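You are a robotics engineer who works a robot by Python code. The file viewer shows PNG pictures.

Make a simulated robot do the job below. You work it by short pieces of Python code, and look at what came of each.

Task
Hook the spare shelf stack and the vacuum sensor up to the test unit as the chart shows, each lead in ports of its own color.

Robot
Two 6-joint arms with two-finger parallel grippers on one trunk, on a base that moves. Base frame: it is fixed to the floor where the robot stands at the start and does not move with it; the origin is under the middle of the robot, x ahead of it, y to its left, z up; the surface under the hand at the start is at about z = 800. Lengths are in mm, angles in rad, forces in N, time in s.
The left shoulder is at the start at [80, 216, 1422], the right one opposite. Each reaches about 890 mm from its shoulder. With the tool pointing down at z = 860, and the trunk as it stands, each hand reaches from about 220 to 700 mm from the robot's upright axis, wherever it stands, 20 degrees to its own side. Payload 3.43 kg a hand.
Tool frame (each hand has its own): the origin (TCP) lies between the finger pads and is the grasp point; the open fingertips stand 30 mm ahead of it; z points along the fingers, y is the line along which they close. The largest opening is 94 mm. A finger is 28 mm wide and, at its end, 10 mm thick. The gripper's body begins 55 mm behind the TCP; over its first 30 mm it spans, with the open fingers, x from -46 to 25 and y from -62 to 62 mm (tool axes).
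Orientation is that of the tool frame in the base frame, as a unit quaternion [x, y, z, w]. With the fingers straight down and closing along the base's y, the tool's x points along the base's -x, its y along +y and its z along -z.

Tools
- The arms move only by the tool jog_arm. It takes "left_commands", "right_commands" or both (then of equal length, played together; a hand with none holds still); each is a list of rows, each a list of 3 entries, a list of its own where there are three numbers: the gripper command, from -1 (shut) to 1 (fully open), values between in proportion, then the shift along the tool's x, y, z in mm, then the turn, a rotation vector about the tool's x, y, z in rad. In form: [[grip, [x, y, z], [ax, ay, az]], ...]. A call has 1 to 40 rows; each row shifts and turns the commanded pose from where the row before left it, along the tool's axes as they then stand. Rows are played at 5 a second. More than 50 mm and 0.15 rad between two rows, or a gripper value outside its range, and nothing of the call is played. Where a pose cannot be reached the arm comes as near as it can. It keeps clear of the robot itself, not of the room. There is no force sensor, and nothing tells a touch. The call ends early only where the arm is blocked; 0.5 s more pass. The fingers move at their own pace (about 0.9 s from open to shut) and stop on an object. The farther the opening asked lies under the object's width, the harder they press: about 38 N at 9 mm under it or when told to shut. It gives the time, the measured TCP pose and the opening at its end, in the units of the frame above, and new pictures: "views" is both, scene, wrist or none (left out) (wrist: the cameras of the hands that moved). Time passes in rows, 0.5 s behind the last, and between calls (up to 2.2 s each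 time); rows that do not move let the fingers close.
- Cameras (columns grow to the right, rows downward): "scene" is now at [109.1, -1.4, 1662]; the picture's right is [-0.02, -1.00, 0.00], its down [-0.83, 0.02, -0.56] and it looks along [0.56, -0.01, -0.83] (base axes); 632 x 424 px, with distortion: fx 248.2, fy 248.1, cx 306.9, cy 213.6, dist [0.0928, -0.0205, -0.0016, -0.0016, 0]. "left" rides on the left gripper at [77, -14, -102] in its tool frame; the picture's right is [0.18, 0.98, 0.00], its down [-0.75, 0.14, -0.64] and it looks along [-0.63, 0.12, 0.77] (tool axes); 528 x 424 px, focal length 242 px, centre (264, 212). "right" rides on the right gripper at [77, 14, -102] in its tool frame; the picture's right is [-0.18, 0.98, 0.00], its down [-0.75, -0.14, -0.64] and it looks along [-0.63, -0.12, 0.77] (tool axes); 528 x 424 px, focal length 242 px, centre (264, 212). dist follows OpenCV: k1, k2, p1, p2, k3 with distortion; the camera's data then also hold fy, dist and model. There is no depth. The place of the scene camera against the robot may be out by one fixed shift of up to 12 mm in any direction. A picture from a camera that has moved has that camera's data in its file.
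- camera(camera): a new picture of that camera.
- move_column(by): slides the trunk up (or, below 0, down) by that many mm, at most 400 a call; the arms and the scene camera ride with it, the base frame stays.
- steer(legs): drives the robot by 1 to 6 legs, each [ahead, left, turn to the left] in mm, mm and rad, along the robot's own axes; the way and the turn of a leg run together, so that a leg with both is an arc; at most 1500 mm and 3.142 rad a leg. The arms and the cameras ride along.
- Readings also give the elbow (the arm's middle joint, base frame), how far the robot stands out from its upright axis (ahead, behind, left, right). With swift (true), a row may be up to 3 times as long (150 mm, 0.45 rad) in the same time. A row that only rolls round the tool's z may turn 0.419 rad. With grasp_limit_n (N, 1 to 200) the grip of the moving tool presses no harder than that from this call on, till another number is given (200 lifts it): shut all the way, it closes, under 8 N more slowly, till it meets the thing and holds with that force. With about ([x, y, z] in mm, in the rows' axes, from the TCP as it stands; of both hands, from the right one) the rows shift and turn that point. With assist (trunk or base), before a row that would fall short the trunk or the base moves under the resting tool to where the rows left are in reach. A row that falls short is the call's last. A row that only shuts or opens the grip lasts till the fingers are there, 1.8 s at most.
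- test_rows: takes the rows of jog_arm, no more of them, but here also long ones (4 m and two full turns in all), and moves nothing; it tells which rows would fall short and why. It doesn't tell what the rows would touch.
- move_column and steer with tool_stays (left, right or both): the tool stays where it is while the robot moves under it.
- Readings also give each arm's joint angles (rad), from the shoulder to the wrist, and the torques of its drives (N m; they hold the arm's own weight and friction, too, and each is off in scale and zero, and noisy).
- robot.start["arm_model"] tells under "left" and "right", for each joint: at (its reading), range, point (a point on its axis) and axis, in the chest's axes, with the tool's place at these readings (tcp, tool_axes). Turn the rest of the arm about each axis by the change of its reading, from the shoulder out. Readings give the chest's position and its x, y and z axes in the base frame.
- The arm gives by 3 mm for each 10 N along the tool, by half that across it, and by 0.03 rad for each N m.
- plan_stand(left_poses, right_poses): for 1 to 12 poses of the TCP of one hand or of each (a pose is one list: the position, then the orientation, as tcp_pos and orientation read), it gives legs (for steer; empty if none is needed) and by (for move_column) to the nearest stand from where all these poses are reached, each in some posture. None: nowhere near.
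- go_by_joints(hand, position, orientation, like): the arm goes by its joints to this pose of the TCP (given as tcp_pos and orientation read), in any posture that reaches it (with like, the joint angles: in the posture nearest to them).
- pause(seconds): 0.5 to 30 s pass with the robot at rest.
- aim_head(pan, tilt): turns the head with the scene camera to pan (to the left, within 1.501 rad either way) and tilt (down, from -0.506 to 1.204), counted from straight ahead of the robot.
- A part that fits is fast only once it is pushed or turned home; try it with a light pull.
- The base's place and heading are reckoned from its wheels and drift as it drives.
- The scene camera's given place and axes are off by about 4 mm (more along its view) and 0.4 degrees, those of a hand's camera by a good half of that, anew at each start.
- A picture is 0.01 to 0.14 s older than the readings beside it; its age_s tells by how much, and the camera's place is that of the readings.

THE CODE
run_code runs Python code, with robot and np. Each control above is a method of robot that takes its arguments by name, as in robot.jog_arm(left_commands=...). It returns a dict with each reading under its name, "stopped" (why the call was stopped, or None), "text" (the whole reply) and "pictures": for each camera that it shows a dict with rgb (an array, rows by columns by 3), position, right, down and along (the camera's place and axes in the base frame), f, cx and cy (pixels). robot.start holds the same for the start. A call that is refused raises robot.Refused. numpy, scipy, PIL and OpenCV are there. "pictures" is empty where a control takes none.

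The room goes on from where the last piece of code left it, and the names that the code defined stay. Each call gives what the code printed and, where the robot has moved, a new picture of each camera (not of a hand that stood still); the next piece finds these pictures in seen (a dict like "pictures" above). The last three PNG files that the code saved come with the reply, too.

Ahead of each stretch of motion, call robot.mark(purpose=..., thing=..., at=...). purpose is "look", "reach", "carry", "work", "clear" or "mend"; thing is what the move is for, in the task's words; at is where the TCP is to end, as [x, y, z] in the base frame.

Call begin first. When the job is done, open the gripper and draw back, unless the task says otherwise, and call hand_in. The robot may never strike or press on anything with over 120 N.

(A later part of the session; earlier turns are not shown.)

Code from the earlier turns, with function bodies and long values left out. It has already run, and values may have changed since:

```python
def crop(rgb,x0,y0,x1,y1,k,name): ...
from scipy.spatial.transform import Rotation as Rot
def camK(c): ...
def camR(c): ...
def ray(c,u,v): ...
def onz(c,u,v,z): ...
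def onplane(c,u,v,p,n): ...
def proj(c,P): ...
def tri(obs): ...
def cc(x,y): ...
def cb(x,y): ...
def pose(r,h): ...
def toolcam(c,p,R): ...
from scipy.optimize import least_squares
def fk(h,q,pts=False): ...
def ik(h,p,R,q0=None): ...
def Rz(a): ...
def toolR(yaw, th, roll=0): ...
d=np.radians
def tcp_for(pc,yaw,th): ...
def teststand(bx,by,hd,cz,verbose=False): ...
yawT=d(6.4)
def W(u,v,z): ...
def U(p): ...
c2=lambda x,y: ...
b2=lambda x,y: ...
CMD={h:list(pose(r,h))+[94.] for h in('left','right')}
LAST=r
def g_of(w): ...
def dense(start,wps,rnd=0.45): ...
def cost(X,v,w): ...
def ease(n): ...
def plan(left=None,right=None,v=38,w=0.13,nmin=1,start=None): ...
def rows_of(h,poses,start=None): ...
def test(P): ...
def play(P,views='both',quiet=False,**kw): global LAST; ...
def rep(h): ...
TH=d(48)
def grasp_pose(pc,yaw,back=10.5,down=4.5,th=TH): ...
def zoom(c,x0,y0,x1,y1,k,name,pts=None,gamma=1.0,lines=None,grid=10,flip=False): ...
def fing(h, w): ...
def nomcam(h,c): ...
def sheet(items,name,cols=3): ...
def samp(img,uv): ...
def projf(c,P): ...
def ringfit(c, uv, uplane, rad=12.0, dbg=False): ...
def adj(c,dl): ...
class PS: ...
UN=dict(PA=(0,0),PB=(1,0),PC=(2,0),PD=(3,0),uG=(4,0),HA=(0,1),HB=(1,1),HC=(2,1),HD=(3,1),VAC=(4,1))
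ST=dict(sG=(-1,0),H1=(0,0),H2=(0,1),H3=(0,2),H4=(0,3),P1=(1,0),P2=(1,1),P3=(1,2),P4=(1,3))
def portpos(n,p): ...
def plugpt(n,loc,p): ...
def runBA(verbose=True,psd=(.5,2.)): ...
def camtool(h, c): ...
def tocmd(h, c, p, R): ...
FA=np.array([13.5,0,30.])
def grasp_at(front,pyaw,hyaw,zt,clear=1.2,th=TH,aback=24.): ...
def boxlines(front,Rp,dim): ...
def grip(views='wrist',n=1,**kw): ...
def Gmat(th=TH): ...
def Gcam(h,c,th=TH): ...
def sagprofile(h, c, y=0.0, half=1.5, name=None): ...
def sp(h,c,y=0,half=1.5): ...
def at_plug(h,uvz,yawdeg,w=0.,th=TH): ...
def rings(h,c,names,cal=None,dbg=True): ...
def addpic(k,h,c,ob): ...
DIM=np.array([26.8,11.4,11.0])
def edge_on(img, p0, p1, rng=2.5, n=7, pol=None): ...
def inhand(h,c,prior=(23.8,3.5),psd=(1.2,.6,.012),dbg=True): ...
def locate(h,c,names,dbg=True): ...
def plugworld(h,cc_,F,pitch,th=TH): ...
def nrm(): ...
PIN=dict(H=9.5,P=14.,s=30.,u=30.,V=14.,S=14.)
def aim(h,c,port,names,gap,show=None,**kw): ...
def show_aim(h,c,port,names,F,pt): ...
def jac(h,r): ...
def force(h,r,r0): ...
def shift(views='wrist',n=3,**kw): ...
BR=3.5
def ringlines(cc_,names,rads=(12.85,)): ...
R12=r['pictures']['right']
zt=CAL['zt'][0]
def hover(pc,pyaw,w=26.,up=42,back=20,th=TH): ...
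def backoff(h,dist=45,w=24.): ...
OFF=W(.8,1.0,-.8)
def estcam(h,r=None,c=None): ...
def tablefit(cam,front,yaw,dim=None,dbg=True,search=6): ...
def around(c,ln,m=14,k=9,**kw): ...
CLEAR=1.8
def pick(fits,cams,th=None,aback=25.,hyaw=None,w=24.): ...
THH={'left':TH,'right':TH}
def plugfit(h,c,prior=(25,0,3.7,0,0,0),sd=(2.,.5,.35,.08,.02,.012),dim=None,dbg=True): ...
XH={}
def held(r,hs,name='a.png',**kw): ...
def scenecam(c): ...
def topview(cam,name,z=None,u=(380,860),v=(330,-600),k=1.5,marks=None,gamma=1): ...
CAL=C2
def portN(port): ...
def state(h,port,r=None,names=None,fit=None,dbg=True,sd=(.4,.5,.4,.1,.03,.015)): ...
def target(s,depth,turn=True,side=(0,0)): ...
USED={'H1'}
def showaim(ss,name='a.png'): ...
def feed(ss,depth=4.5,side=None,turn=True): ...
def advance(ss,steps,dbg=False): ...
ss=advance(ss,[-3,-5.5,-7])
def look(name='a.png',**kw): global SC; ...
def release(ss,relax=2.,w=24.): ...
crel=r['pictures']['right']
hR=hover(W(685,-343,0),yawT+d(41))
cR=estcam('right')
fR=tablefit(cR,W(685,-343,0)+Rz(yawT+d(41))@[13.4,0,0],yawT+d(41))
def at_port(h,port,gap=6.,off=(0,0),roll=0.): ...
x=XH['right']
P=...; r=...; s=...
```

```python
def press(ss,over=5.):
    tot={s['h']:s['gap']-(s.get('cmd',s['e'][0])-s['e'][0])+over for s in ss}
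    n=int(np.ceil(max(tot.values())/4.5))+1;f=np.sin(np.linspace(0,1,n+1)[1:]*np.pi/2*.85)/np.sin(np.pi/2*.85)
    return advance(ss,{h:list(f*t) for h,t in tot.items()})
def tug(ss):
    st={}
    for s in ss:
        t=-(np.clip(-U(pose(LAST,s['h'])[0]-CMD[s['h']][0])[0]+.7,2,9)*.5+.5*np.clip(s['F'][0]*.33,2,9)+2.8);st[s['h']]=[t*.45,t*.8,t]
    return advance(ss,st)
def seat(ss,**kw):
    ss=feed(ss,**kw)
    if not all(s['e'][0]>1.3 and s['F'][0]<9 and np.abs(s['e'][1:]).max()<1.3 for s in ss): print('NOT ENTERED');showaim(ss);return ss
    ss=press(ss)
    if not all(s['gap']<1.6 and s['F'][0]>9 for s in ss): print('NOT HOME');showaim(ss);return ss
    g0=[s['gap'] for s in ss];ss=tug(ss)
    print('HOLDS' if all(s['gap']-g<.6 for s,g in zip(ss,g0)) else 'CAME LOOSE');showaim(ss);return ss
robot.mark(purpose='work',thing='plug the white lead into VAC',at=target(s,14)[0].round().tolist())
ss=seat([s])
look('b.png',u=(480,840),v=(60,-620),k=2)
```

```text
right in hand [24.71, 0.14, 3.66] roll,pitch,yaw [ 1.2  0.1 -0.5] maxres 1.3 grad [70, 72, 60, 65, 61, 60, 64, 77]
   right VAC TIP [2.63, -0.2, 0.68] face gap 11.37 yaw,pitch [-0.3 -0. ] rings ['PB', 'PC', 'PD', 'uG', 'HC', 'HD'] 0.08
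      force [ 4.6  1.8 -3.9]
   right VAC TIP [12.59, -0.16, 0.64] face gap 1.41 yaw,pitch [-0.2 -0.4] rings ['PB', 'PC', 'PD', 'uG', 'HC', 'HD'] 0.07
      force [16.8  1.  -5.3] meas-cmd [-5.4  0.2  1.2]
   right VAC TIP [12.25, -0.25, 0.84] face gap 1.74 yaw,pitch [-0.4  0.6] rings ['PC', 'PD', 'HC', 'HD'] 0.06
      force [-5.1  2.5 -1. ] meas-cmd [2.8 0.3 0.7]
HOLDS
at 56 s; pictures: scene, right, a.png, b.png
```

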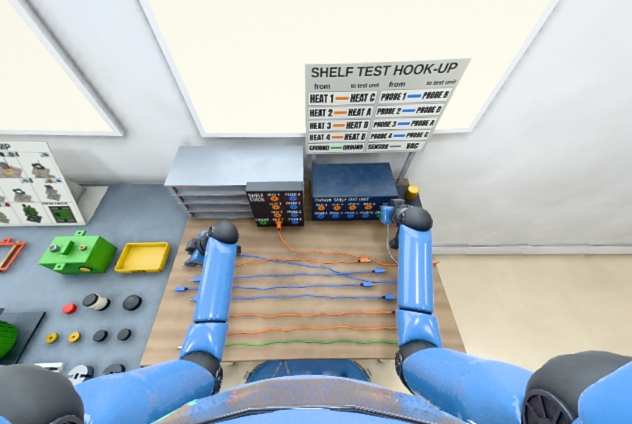

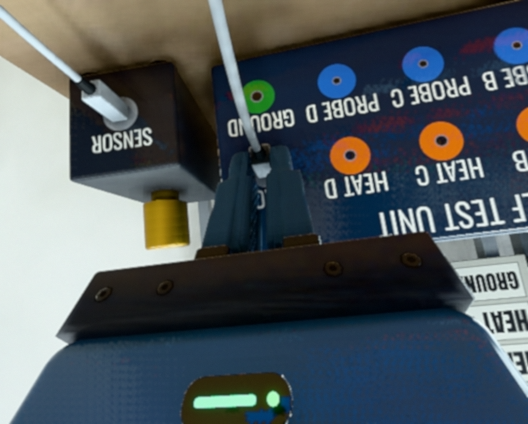

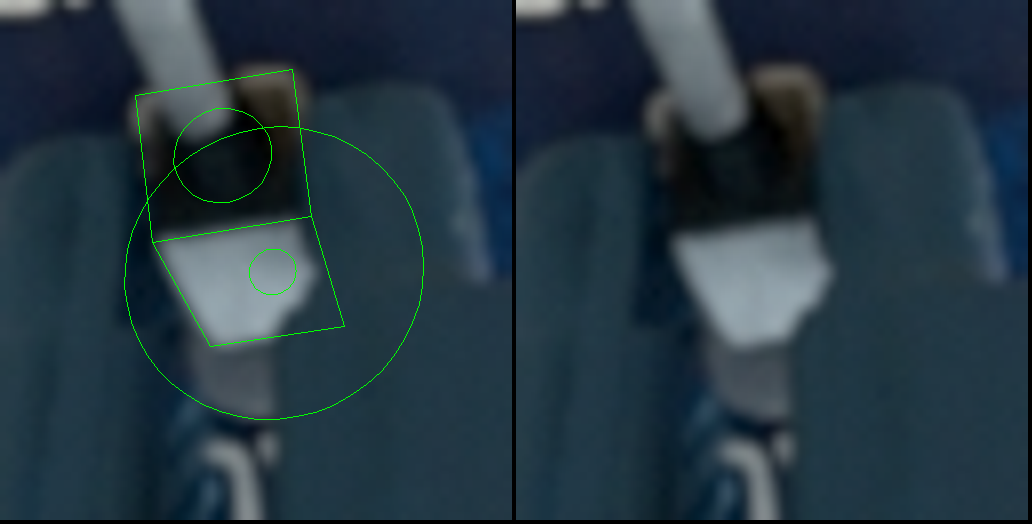

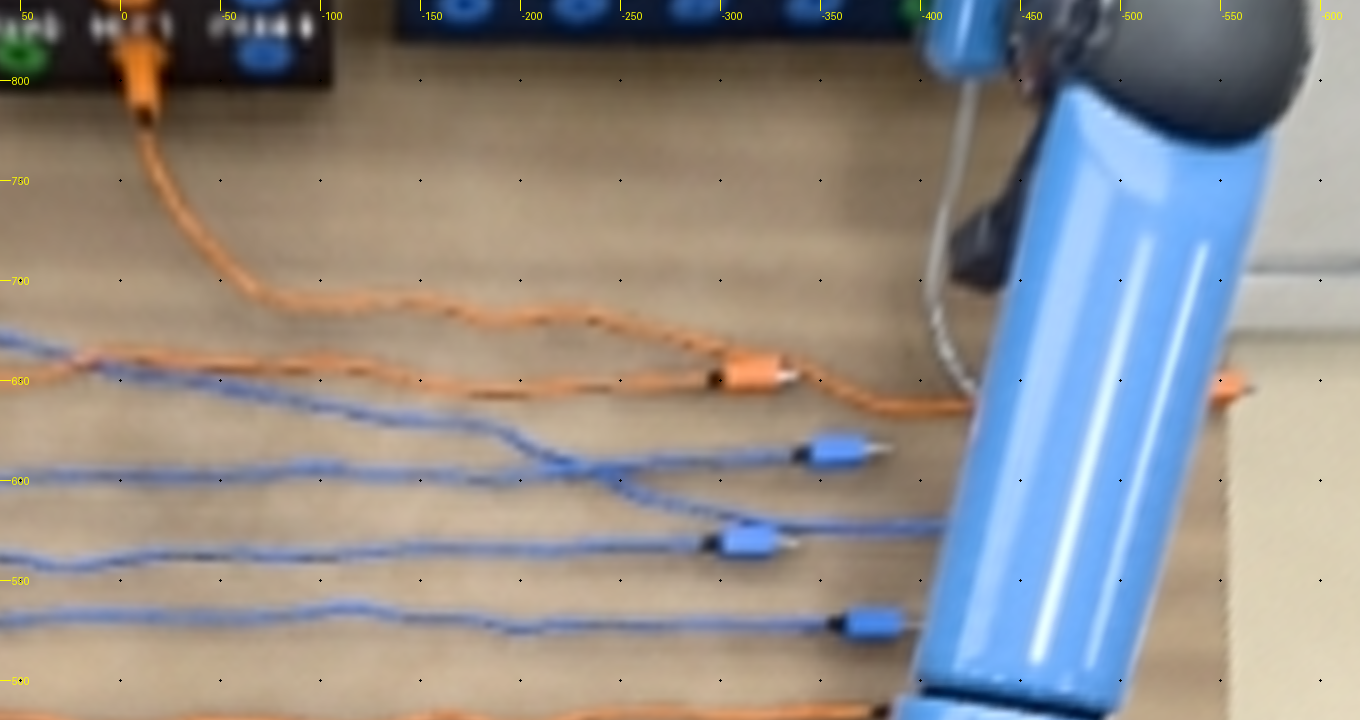

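```python
def seated(h,c,port,others=None,dbg=True,roll0=0.,cam=None):
    # gap between a released plug and its panel, from the plug's top edges
    cc_=cam or locate(h,c,[n for n in list(ST)+list(UN)+['SEN'] if n not in USED and n!=port],dbg=False)[0]
    L,Wd,H=DIM;N=portN(port);X=portpos(port,CAL);t=H/2
    E=[([-L,y-1.5,t],[-L,y+1.5,t]) for y in(-3,0,3)]+[([0,y-1.5,t],[0,y+1.5,t]) for y in(-3,0,3)]+[([x-3,s*Wd/2,t],[x+3,s*Wd/2,t]) for x in(-7,-19) for s in(-1,1)]
    A=np.array(E,float)
    def P_(x): return projf(cc_,X+(A@Rot.from_euler('x',x[1]).as_matrix().T+[-x[0],x[2],x[3]])@N.T)
    x=np.array([0,roll0,0,0.])
    for it in range(2):
        M=[edge_on(c['rgb'],*q,rng=(2,1.2)[it],n=5) for q in P_(x)]
        s=least_squares(lambda x:np.r_[[(q.mean(0)-m[2])@m[3]/.35*min(1,m[1]/12) for q,m in zip(P_(x),M)],x[2]/.3,x[3]/.05],x,loss='soft_l1');x=s.x
    if dbg: print(port,'seated gap',round(x[0],2),'roll',round(np.degrees(x[1]),1),'side',x[2:],'maxres',round(np.abs(s.fun).max(),1))
    return [projf(cc_,l) for l in boxlines(X+N@[-x[0],x[2],x[3]],N@Rot.from_euler('x',x[1]).as_matrix(),DIM)]
seated('right',crel,'SEN');seated('right',R12,'HC')
cl=robot.camera(camera='left')['pictures']['left']
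cL=estcam('left',c=cl);fL=tablefit(cL,W(645.4,296.3,0),yawT+d(85.3))
robot.mark(purpose='reach',thing='left plug of the second orange lead',at=grasp_at(fL[0],fL[1],fL[1],zt)[0].round().tolist())
p,R=tocmd('left',cL,*grasp_at(fL[0],fL[1],fL[1],zt,clear=CLEAR,aback=25.));THH['left']=TH
P=plan(left=[(p+Rz(fL[1])@[-3,0,14],R,24),(p,R,24)],v=18);P['left']+=[(p,R,24),(p,R,0)]
pr,Rr,_=CMD['right'];pr=pr+ss[0]['N'][:,0]*2.2;n=len(P['left'])
P['right']=[(pr,Rr,0)]+[(pr,Rr,24)]*(n-1);USED.add('VAC')
r=play(P,views='wrist');held(r,['left'])
ln=seated('right',r['pictures']['right'],'VAC');sheet([around(r['pictures']['right'],ln,gamma=.8)],'b.png',1)
```

```text
SEN seated gap 0.36 roll -2.4 side [0.1 0. ] maxres 3.0
HC seated gap 0.36 roll -2.0 side [0. 0.] maxres 2.7
plug front [646.1 295.7 806.3] yaw 85.5 res [-0.6  0.2 -0.3  0.4  0.7  0.  -2.1  0.4  0.4  0.9 -0.6  0.9 -0.4 -0.5]
32 left t 57.4 uvz [642.9 260.1 832.5] meas-cmd [ 1.   0.4 -2. ] mrad [ 1.4 -3.5 -3.2] w 10.9 tq [-0.18, 9.53, -0.12, 5.85, -0.83, 0.15, 0.06] chest 1387.8
32 right t 57.4 uvz [ 780.6 -394.1  918.4] meas-cmd [ 0.3  0.4 -0.6] mrad [-2.8  8.1  1.8] w 23.8 tq [-0.06, 15.0, 0.02, 6.88, 0.13, 1.06, -0.08] chest 1387.8
left in hand [26.02, 0.43, 4.08] roll,pitch,yaw [-0.6  0.1  0.5] maxres 1.7 grad [106, 103, 78, 72, 85, 68, 100, 109]
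VAC seated gap 0.16 roll -3.6 side [-0.  0.] maxres 1.8
at 57 s; pictures: scene, right, left, a.png, b.png
```

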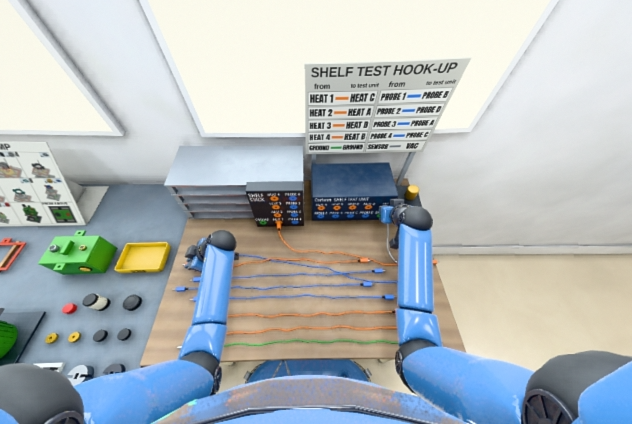

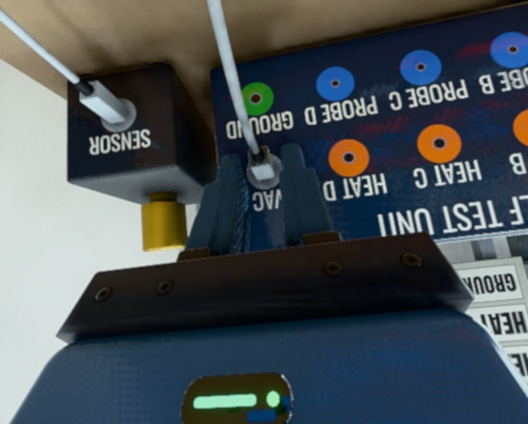

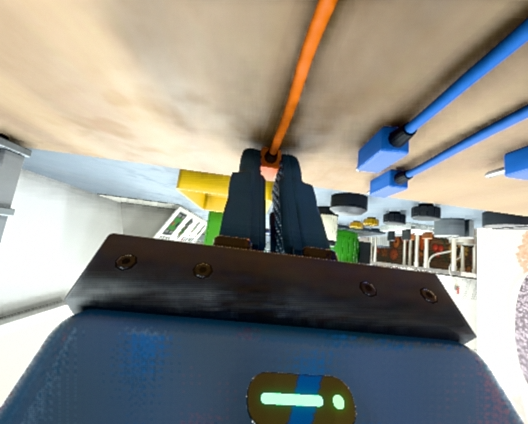

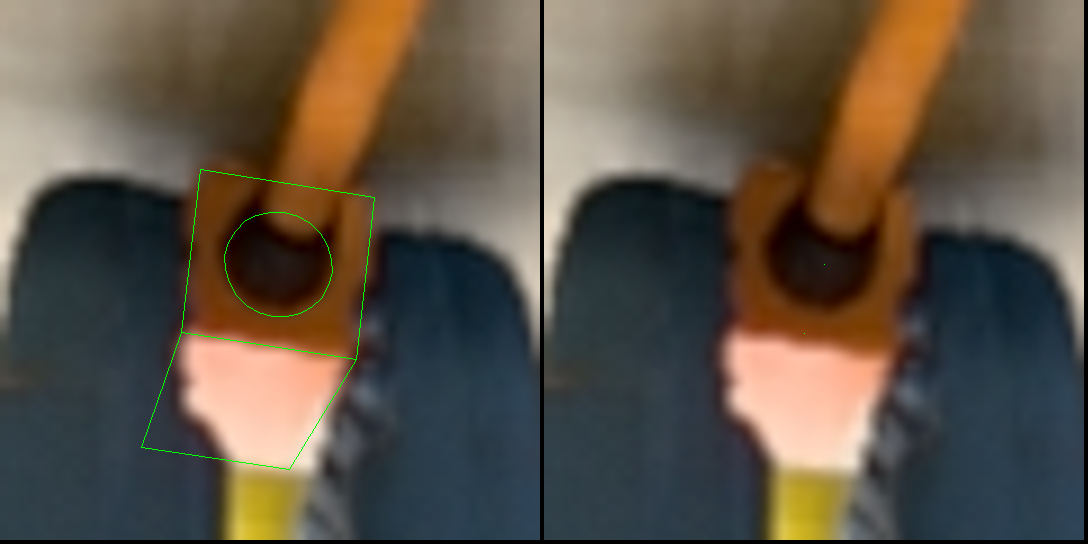

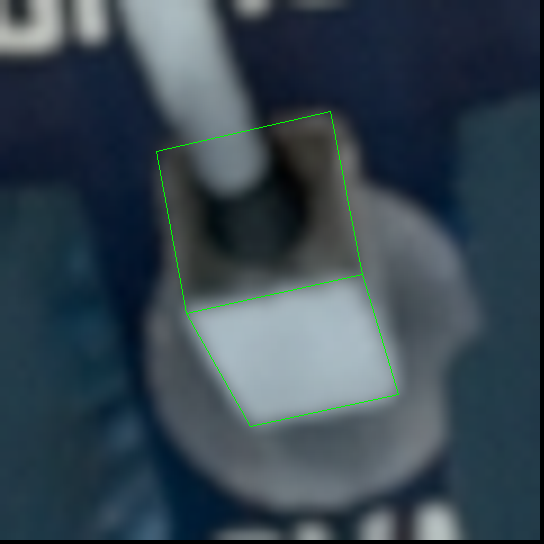

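```python
def plugfit(h,c,prior=(25,0,3.7,0,0,0),sd=(2.,.1,.35,.08,.02,.004),dim=None,dbg=True):
    g=Gcam(h,c,THH[h]);L,Wd,H=dim if dim is not None else DIM;sg=1 if h=='right' else -1;w=Wd/2;t=H/2
    E=[]
    for y in(-3.3,0,3.3): E.append(([-L,y-1.2,t],[-L,y+1.2,t],.3))
    for y in(-1.3,-3.5): E.append(([0,sg*y-.9,t],[0,sg*y+.9,t],.4))
    for x in(-5,-11): E.append(([x-2.5,-sg*w,t],[x+2.5,-sg*w,t],1.))
    for a in np.radians([0,30,60,90,120,150,180]):
        E.append(([-L,BR*np.cos(a-.2),BR*np.sin(a-.2)],[-L,BR*np.cos(a+.2),BR*np.sin(a+.2)],.7))
    def T_(x): return np.array(x[:3]),Rot.from_euler('xyz',[x[3],-x[4],x[5]]).as_matrix()
    pr=np.array(prior,float);pr[1]=0;pr[5]=0;sd=np.array(sd);sd[1]=.12;sd[5]=.004;x=pr.copy()
    for it in range(3):
        F,Rp=T_(x);M=[edge_on(c['rgb'],*projf(g,F+np.array(e[:2])@Rp.T),rng=(2.2,1.3,1.)[it],n=5) for e in E]
        def res(x):
            F,Rp=T_(x)
            return np.r_[[(projf(g,F+Rp@np.mean(e[:2],0))-m[2])@m[3]/e[2]*min(1,m[1]/12) for e,m in zip(E,M)],(x-pr)/sd]
        s=least_squares(res,x,loss='soft_l1',f_scale=1.5);x=s.x
    F,Rp=T_(x);XH[h]=x
    if dbg: print(h,'in hand',np.round(F,2).tolist(),'roll,pitch,yaw',np.degrees(x[3:]),'maxres',round(np.abs(s.fun[:-6]).max(),1),'grad',[int(m[1]) for m in M][:5])
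    a=np.linspace(0,2*np.pi,25)
    return F,Rp,[projf(g,l) for l in boxlines(F,Rp,(L,Wd,H))]+[projf(g,F+np.c_[np.full(25,-L),BR*np.cos(a),BR*np.sin(a)]@Rp.T)]
BR=3.35
held(r,['left'])
p,R,g=CMD['left']
hR=hover(W(647,-246,0),yawT-d(91))
P=plan(left=[(p+W(1,12,8),R,0),(p+W(4,72,14),R,0)],right=[backoff('right',62),(W(690,-320,945),toolR(yawT-d(40),TH),26),hR]);test(P)
robot.mark(purpose='reach',thing='right plug of the second orange lead',at=hR[0].round().tolist())
r=play(P)
look('b.png',u=(480,840),v=(60,-620),k=2)
```

```text
left in hand [25.79, 0.02, 3.97] roll,pitch,yaw [ 0.3 -0.3 -0. ] maxres 1.5 grad [105, 104, 80, 73, 80]
16 rows: every row is in reach
33 left t 61.2 uvz [647.4 332.7 846.6] meas-cmd [ 1.5  1.  -1.9] mrad [ 2.3 -2.8 -1.4] w 10.9 tq [-0.04, 11.67, -0.22, 6.18, -0.83, 0.3, 0.03] chest 1387.8
33 right t 61.2 uvz [ 648.  -205.1  877.4] meas-cmd [0.3 0.3 2.1] mrad [ 1.7 -0.2  4.3] w 25.6 tq [0.35, 18.11, 0.11, 6.04, -0.58, -0.39, -0.1] chest 1387.8
at 61 s; pictures: scene, right, left, a.png, b.png
```

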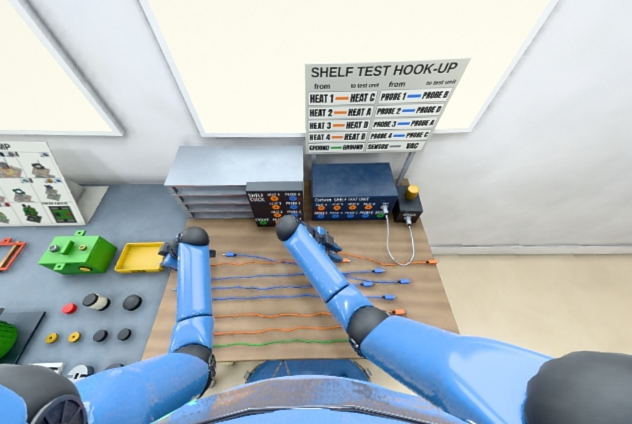

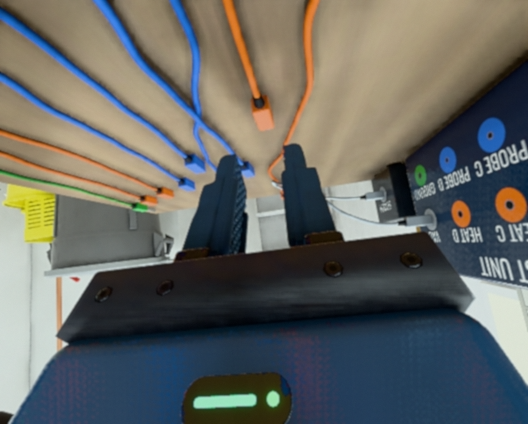

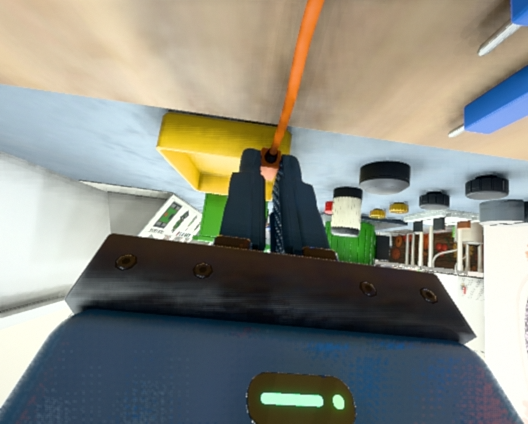

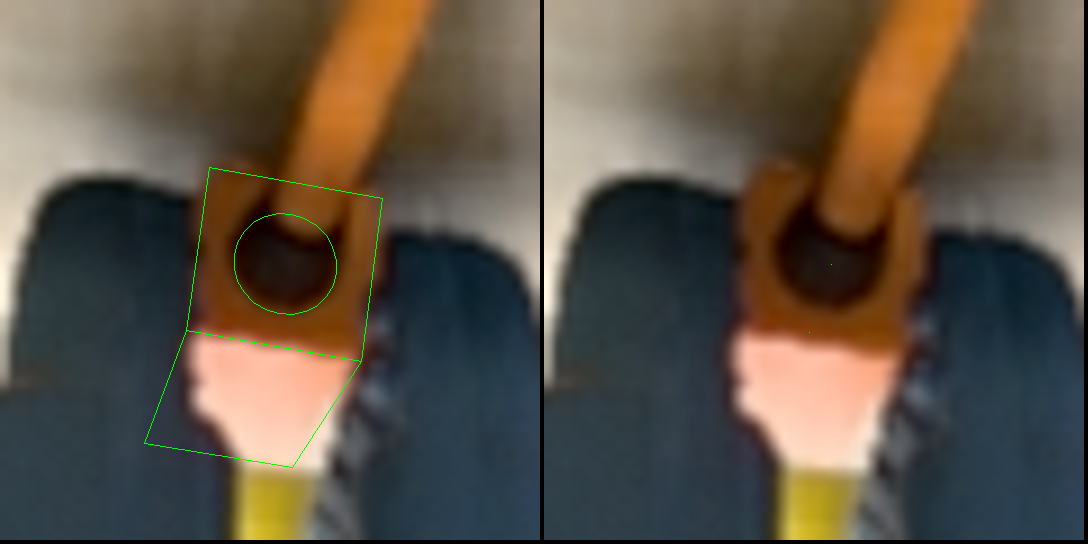

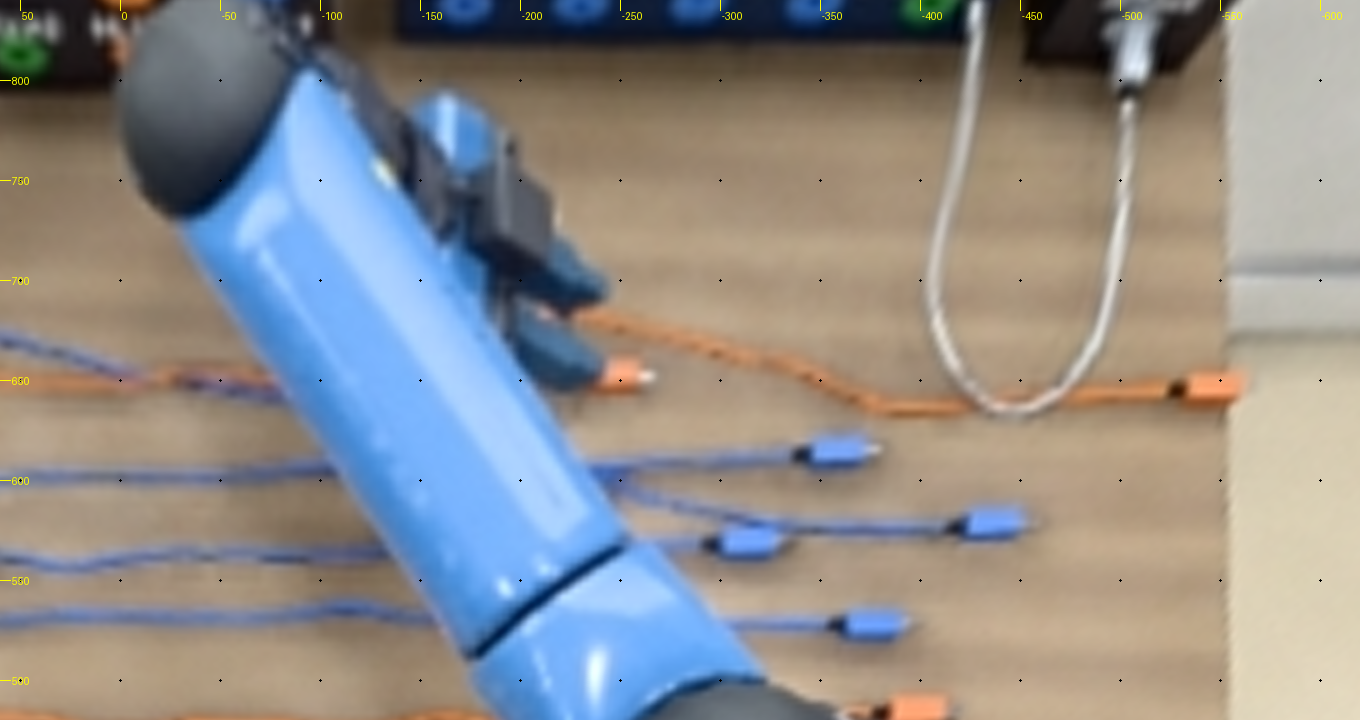

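```python
zoom(r['pictures']['right'],160,60,260,180,7,'c.png',grid=0)
cR=estcam('right');fR=tablefit(cR,W(651,-262,0),yawT-d(91))
r=pick({'right':fR},{'right':cR});held(r,['right'])
def good(h): x=XH[h];return 22.5<x[0]<28 and abs(x[4])<.04 and 10<LAST[h+'_width']<11.5
_pp=portpos
HOFF=0.7
def portpos(n,p):
    X=_pp(n,p);return X+W(0,HOFF,0) if n in('H1','H2','H3','H4') else X
if good('right'):
    wl=[at_plug('left',(690,335,880),80),at_plug('left',(735,170,915),40),at_port('left','H2',34,(25,8)),at_port('left','H2')]
    wr=[at_plug('right',(680,-265,885),-80),at_plug('right',(745,-250,925),-40),at_port('right','HA',34,(-15,8)),at_port('right','HA')]
    P=plan(left=wl,right=wr,v=36);test(P)
    robot.mark(purpose='carry',thing='second orange lead to HEAT 2 and HEAT A',at=at_port('left','H2',-9.5)[0].round().tolist())
    r=play(P);ss=[state('left','H2'),state('right','HA')];showaim(ss,'b.png')
```

```text
plug front [ 650.7 -255.3  806.3] yaw -89.3 res [-0.3 -1.2  2.9 -1.2  0.4 -1.  -0.2  0.3  0.  -0.5 -0.   0.2  0.8 -0.5]
34 right t 63.1 uvz [ 649.9 -220.2  833.8] meas-cmd [ 0.1  0.8 -0. ] mrad [-4.9  3.6 -1.7] w 10.6 tq [-0.06, 18.5, 0.02, 5.58, -0.6, -0.45, -0.07] chest 1387.8
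right in hand [26.35, 0.04, 3.73] roll,pitch,yaw [-2.1 -0.8 -0.1] maxres 1.0 grad [38, 55, 50, 34, 19]
16 rows: every row is in reach
35 left t 66.8 uvz [741.1 -13.4 912.1] meas-cmd [0.9 1.4 0.4] mrad [3.2 0.3 3.7] w 10.9 tq [0.11, 10.0, -0.2, 6.23, -0.26, 1.03, 0.07] chest 1387.8
35 right t 66.8 uvz [ 765.8 -169.2  918.4] meas-cmd [ 2.8  1.7 -1.1] mrad [-2.6  4.4 -0.3] w 10.6 tq [0.22, 16.09, 0.0, 6.81, -0.27, 1.07, -0.04] chest 1387.8
left in hand [25.76, 0.0, 3.93] roll,pitch,yaw [-3.2 -0.1  0. ] maxres 1.0 grad [48, 58, 56, 43, 43]
   left H2 TIP [-4.55, 1.08, -0.28] face gap 14.05 yaw,pitch [0.3 0.1] rings ['sG', 'P1', 'P2', 'P3', 'PA', 'HA'] 0.18
right in hand [26.33, 0.04, 3.52] roll,pitch,yaw [-3.6 -0.6 -0.1] maxres 1.5 grad [61, 70, 63, 45, 45]
   right HA TIP [-5.85, 0.4, 0.03] face gap 15.35 yaw,pitch [ 0. -0.] rings ['P1', 'P2', 'P3', 'PB', 'PC', 'PD', 'HB', 'HC', 'HD'] 0.15
at 67 s; pictures: scene, right, left, c.png, a.png, b.png
```

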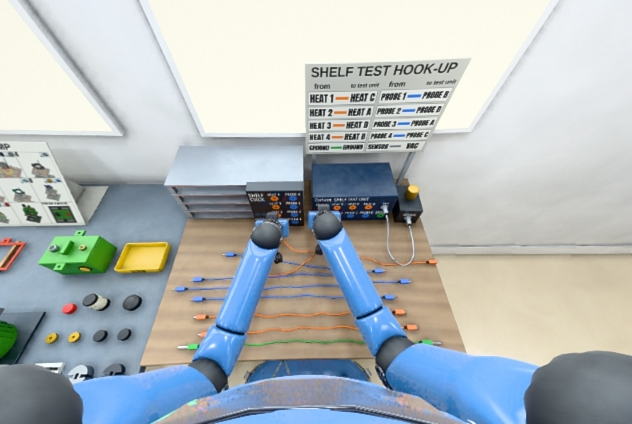

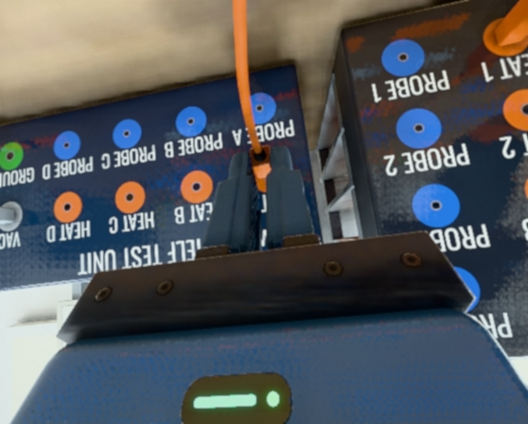

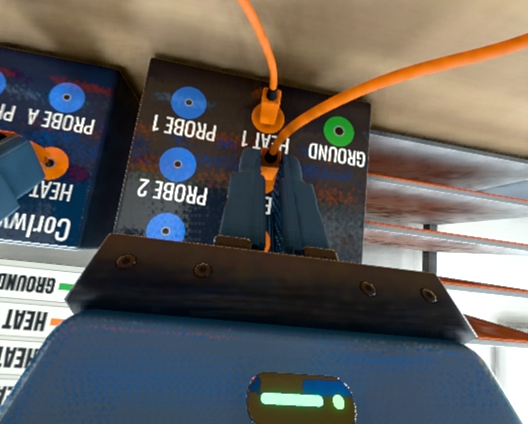

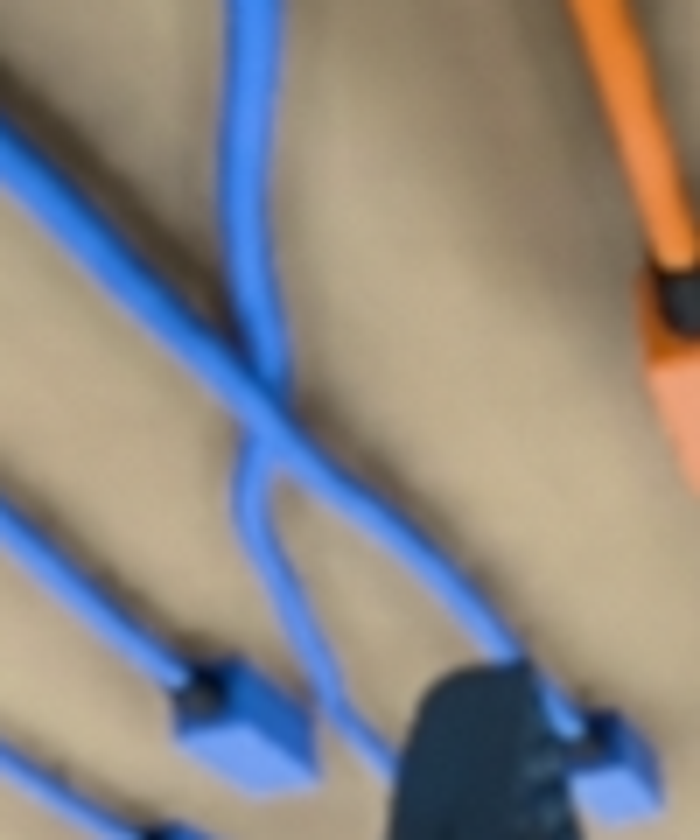

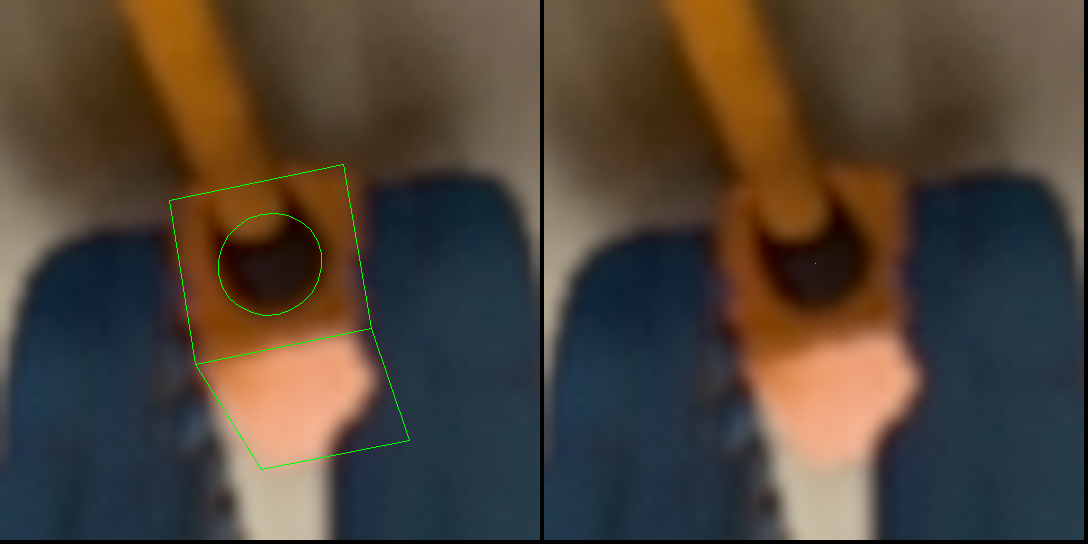

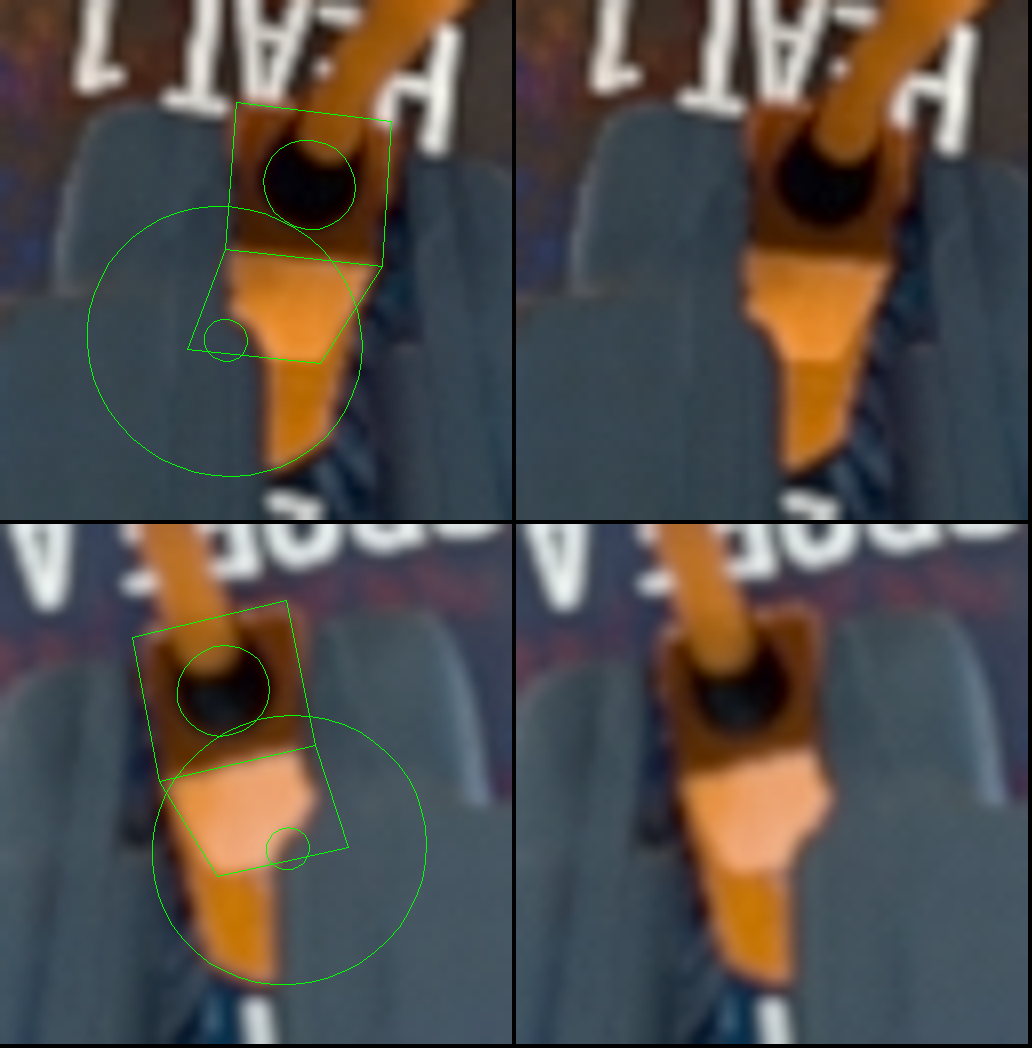

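```python
ln=seated('left',r['pictures']['left'],'H1');sheet([around(r['pictures']['left'],ln,gamma=.8)],'b.png',1)
robot.mark(purpose='work',thing='plug the second orange lead into HEAT 2 and HEAT A',at=target(ss[0],9.5)[0].round().tolist())
ss=seat(ss,depth=3.5)
```

```text
H1 seated gap 1.98 roll 11.3 side [-0.  0.] maxres 4.8
left in hand [25.73, 0.0, 3.83] roll,pitch,yaw [-1.  -0.2  0. ] maxres 1.0 grad [47, 56, 51, 50, 50]
   left H2 TIP [1.7, -0.06, 0.11] face gap 7.8 yaw,pitch [-0.1 -0.2] rings ['sG', 'P1', 'P2', 'P3', 'PA'] 0.08
      force [1.2 0.1 1.9]
right in hand [26.35, 0.05, 3.62] roll,pitch,yaw [-2.8 -0.5 -0.1] maxres 1.0 grad [60, 66, 60, 46, 54]
   right HA TIP [0.6, 0.19, 0.64] face gap 8.9 yaw,pitch [-0. -0.] rings ['P1', 'P2', 'P3', 'PB', 'PC', 'PD', 'HB', 'HC', 'HD'] 0.15
      force [ 2.4 -0.   0.8]
NOT ENTERED
at 68 s; pictures: scene, right, left, b.png, a.png
```

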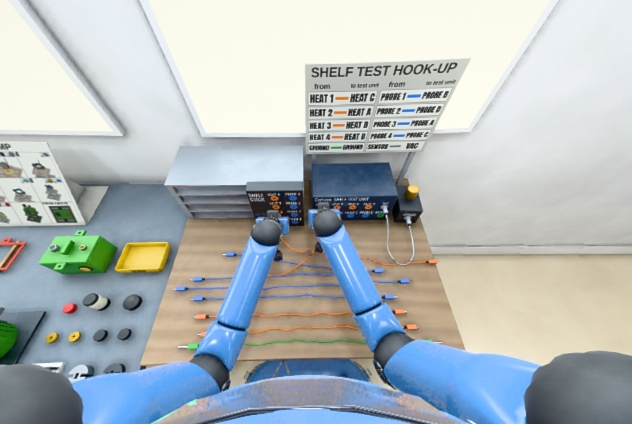

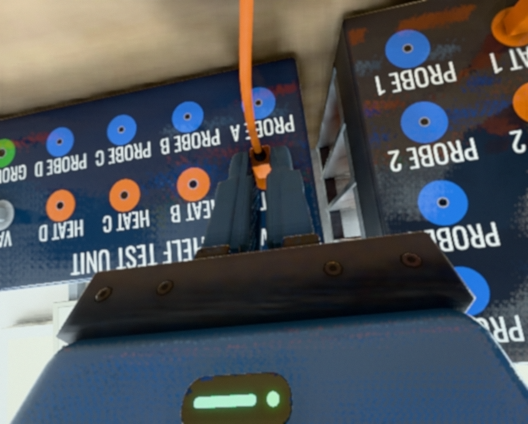

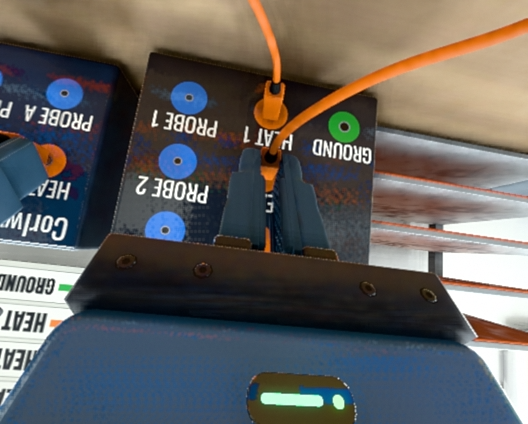

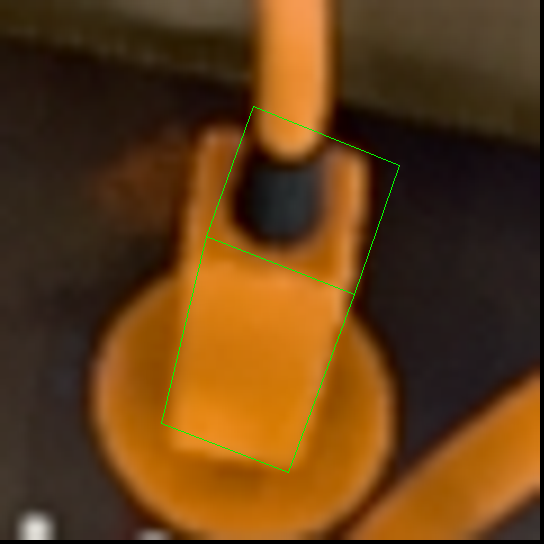

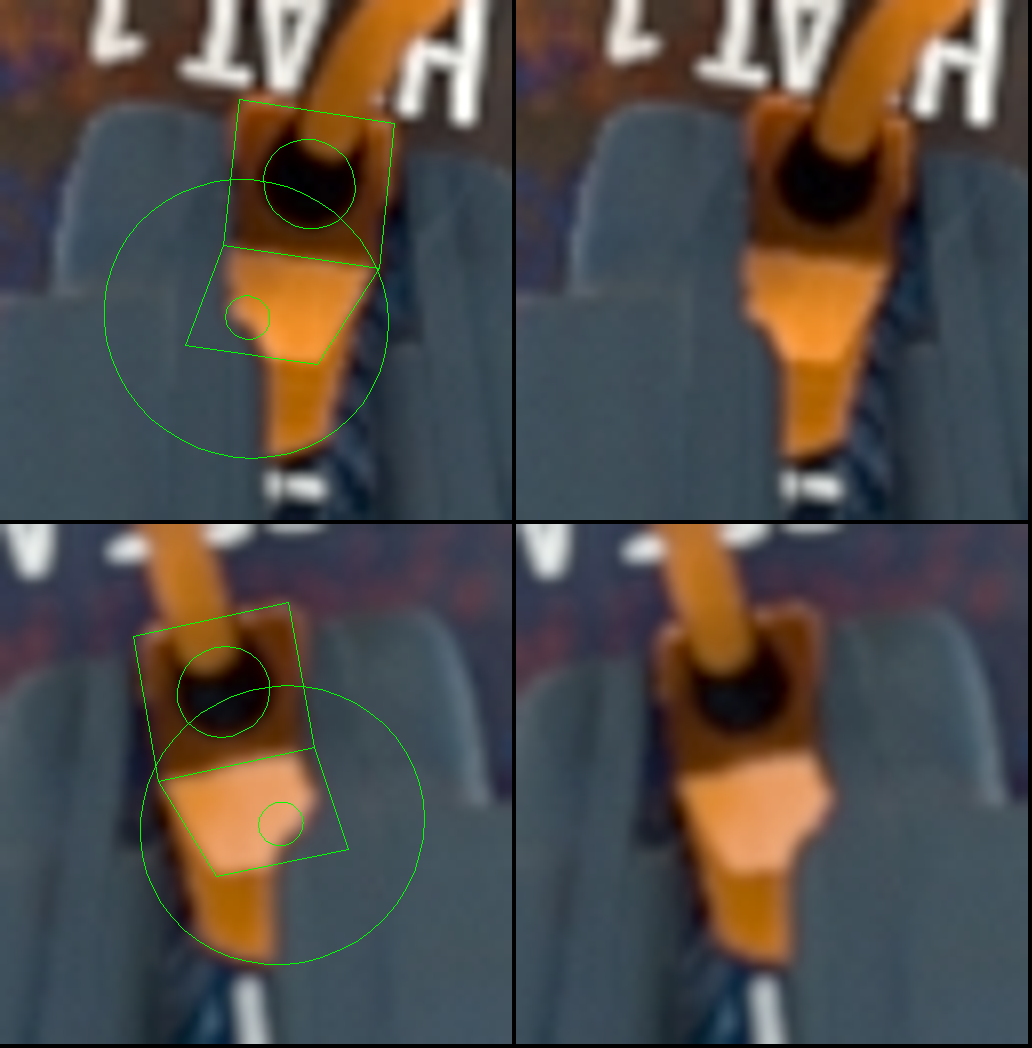

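```python
e0=[s['e'][0] for s in ss]
ss=advance(ss,{'left':[1.5,3],'right':[(1.8,0,-.2),(3.6,0,-.2)]})
def finish(ss):
    ss=press(ss)
    if not all(s['gap']<2.2 and s['F'][0]>11 for s in ss): print('NOT HOME');showaim(ss);return ss
    g0=[s['gap'] for s in ss];ss=tug(ss)
    print('HOLDS' if all(s['gap']-g<.6 for s,g in zip(ss,g0)) else 'CAME LOOSE');showaim(ss);return ss
if all(s['e'][0]>2 for s in ss):
    for s in ss: s['cmd']=s['e'][0]+.3*s['F'][0]
    ss=finish(ss)
```

```text
left H2 TIP [3.12, -0.03, 0.09] face gap 6.38 yaw,pitch [-0.1 -0.4] rings ['sG', 'P1', 'P2', 'P3', 'PA'] 0.06
      force [ 4.8 -0.4  0.2] meas-cmd [-1.   1.5 -0.5]
   right HA TIP [2.42, 0.19, 0.67] face gap 7.08 yaw,pitch [ 0.  -0.1] rings ['P1', 'P2', 'P3', 'P4', 'PB', 'PC', 'PD', 'HB', 'HC', 'HD'] 0.31
      force [ 7.5  0.4 -0.8] meas-cmd [-2.7  1.3  0.1]
   left H2 TIP [9.45, -0.02, 0.12] face gap 0.05 yaw,pitch [-0.1 -0.8] rings ['sG', 'P1', 'P2', 'P3', 'PA'] 0.13
      force [ 9.3 -0.7  0.8] meas-cmd [-5.3  1.1  0.3]
   right HA TIP [7.84, 0.19, 0.52] face gap 1.66 yaw,pitch [ 0.1 -0.5] rings ['P1', 'P2', 'P3', 'P4', 'PB', 'PC', 'PD', 'HB', 'HC', 'HD'] 0.22
      force [19.9  1.8 -2.1] meas-cmd [-6.9  1.8  0.6]
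NOT HOME
at 70 s; pictures: scene, right, left, a.png
```

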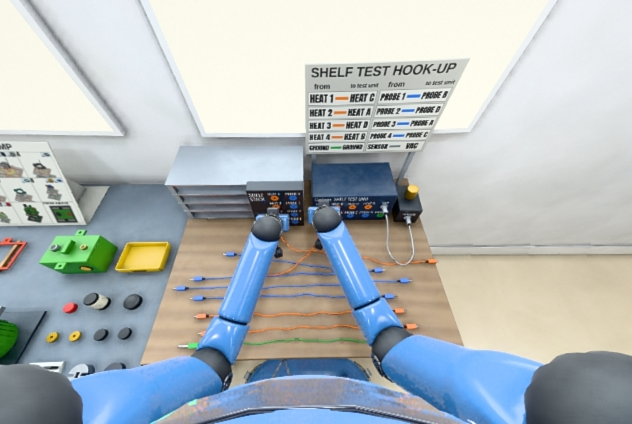

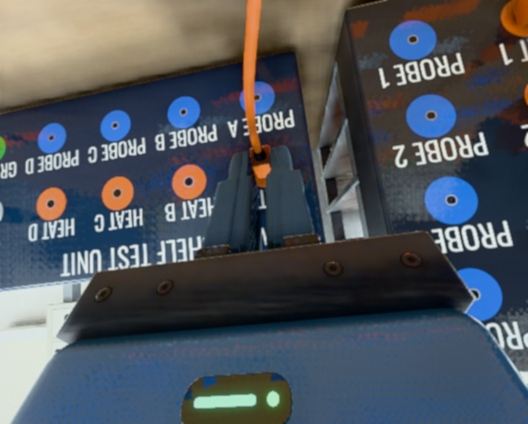

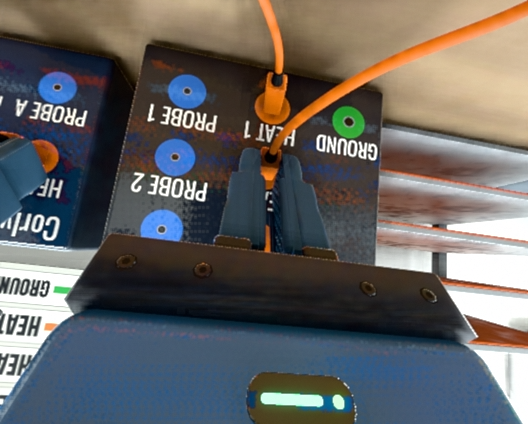

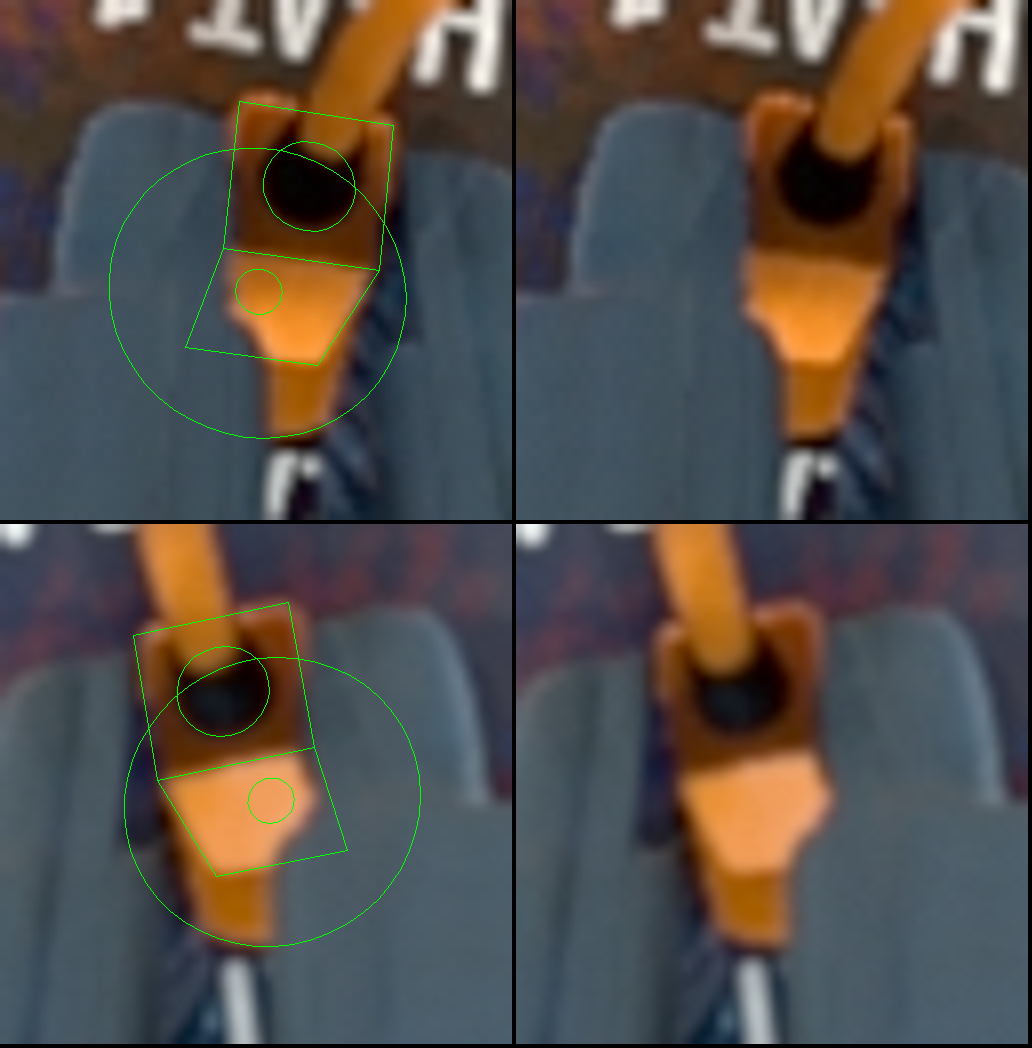

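```python
def tgap(s): return s['gap']-s['e'][2]/.32
def finish(ss):
    ss=press(ss);print('true gaps',[round(tgap(s),2) for s in ss])
    if not all(tgap(s)<.9 and s['gap']<3 and s['F'][0]>8 for s in ss): print('NOT HOME');showaim(ss);return ss
    g0=[s['gap'] for s in ss];ss=tug(ss)
    print('HOLDS' if all(s['gap']-g<.6 for s,g in zip(ss,g0)) else 'CAME LOOSE');showaim(ss);return ss
def seat(ss,**kw):
    ss=feed(ss,**kw)
    if not all(s['e'][0]-s['e'][2]/.32*0>1.0 and s['F'][0]<9 and np.abs(s['e'][1:]).max()<1.2 for s in ss): print('NOT ENTERED');showaim(ss);return ss
    return finish(ss)
ss=tug(ss)
look('b.png',u=(380,840),v=(330,-600),k=1.5)
```

```text
left H2 TIP [9.52, 0.02, 0.14] face gap -0.02 yaw,pitch [-0.2 -0.3] rings ['sG', 'P1', 'P2', 'P3', 'PA'] 0.09
      force [ 0.9 -0.1  0.1] meas-cmd [ 1.8  1.1 -0.1]
   right HA TIP [7.78, 0.18, 0.55] face gap 1.72 yaw,pitch [0.  0.2] rings ['P1', 'P2', 'P3', 'P4', 'PB', 'PC', 'PD', 'HB', 'HC', 'HD'] 0.21
      force [-2.1 -0.2 -0.1] meas-cmd [2.6 1.2 0.6]
at 71 s; pictures: scene, b.png
```

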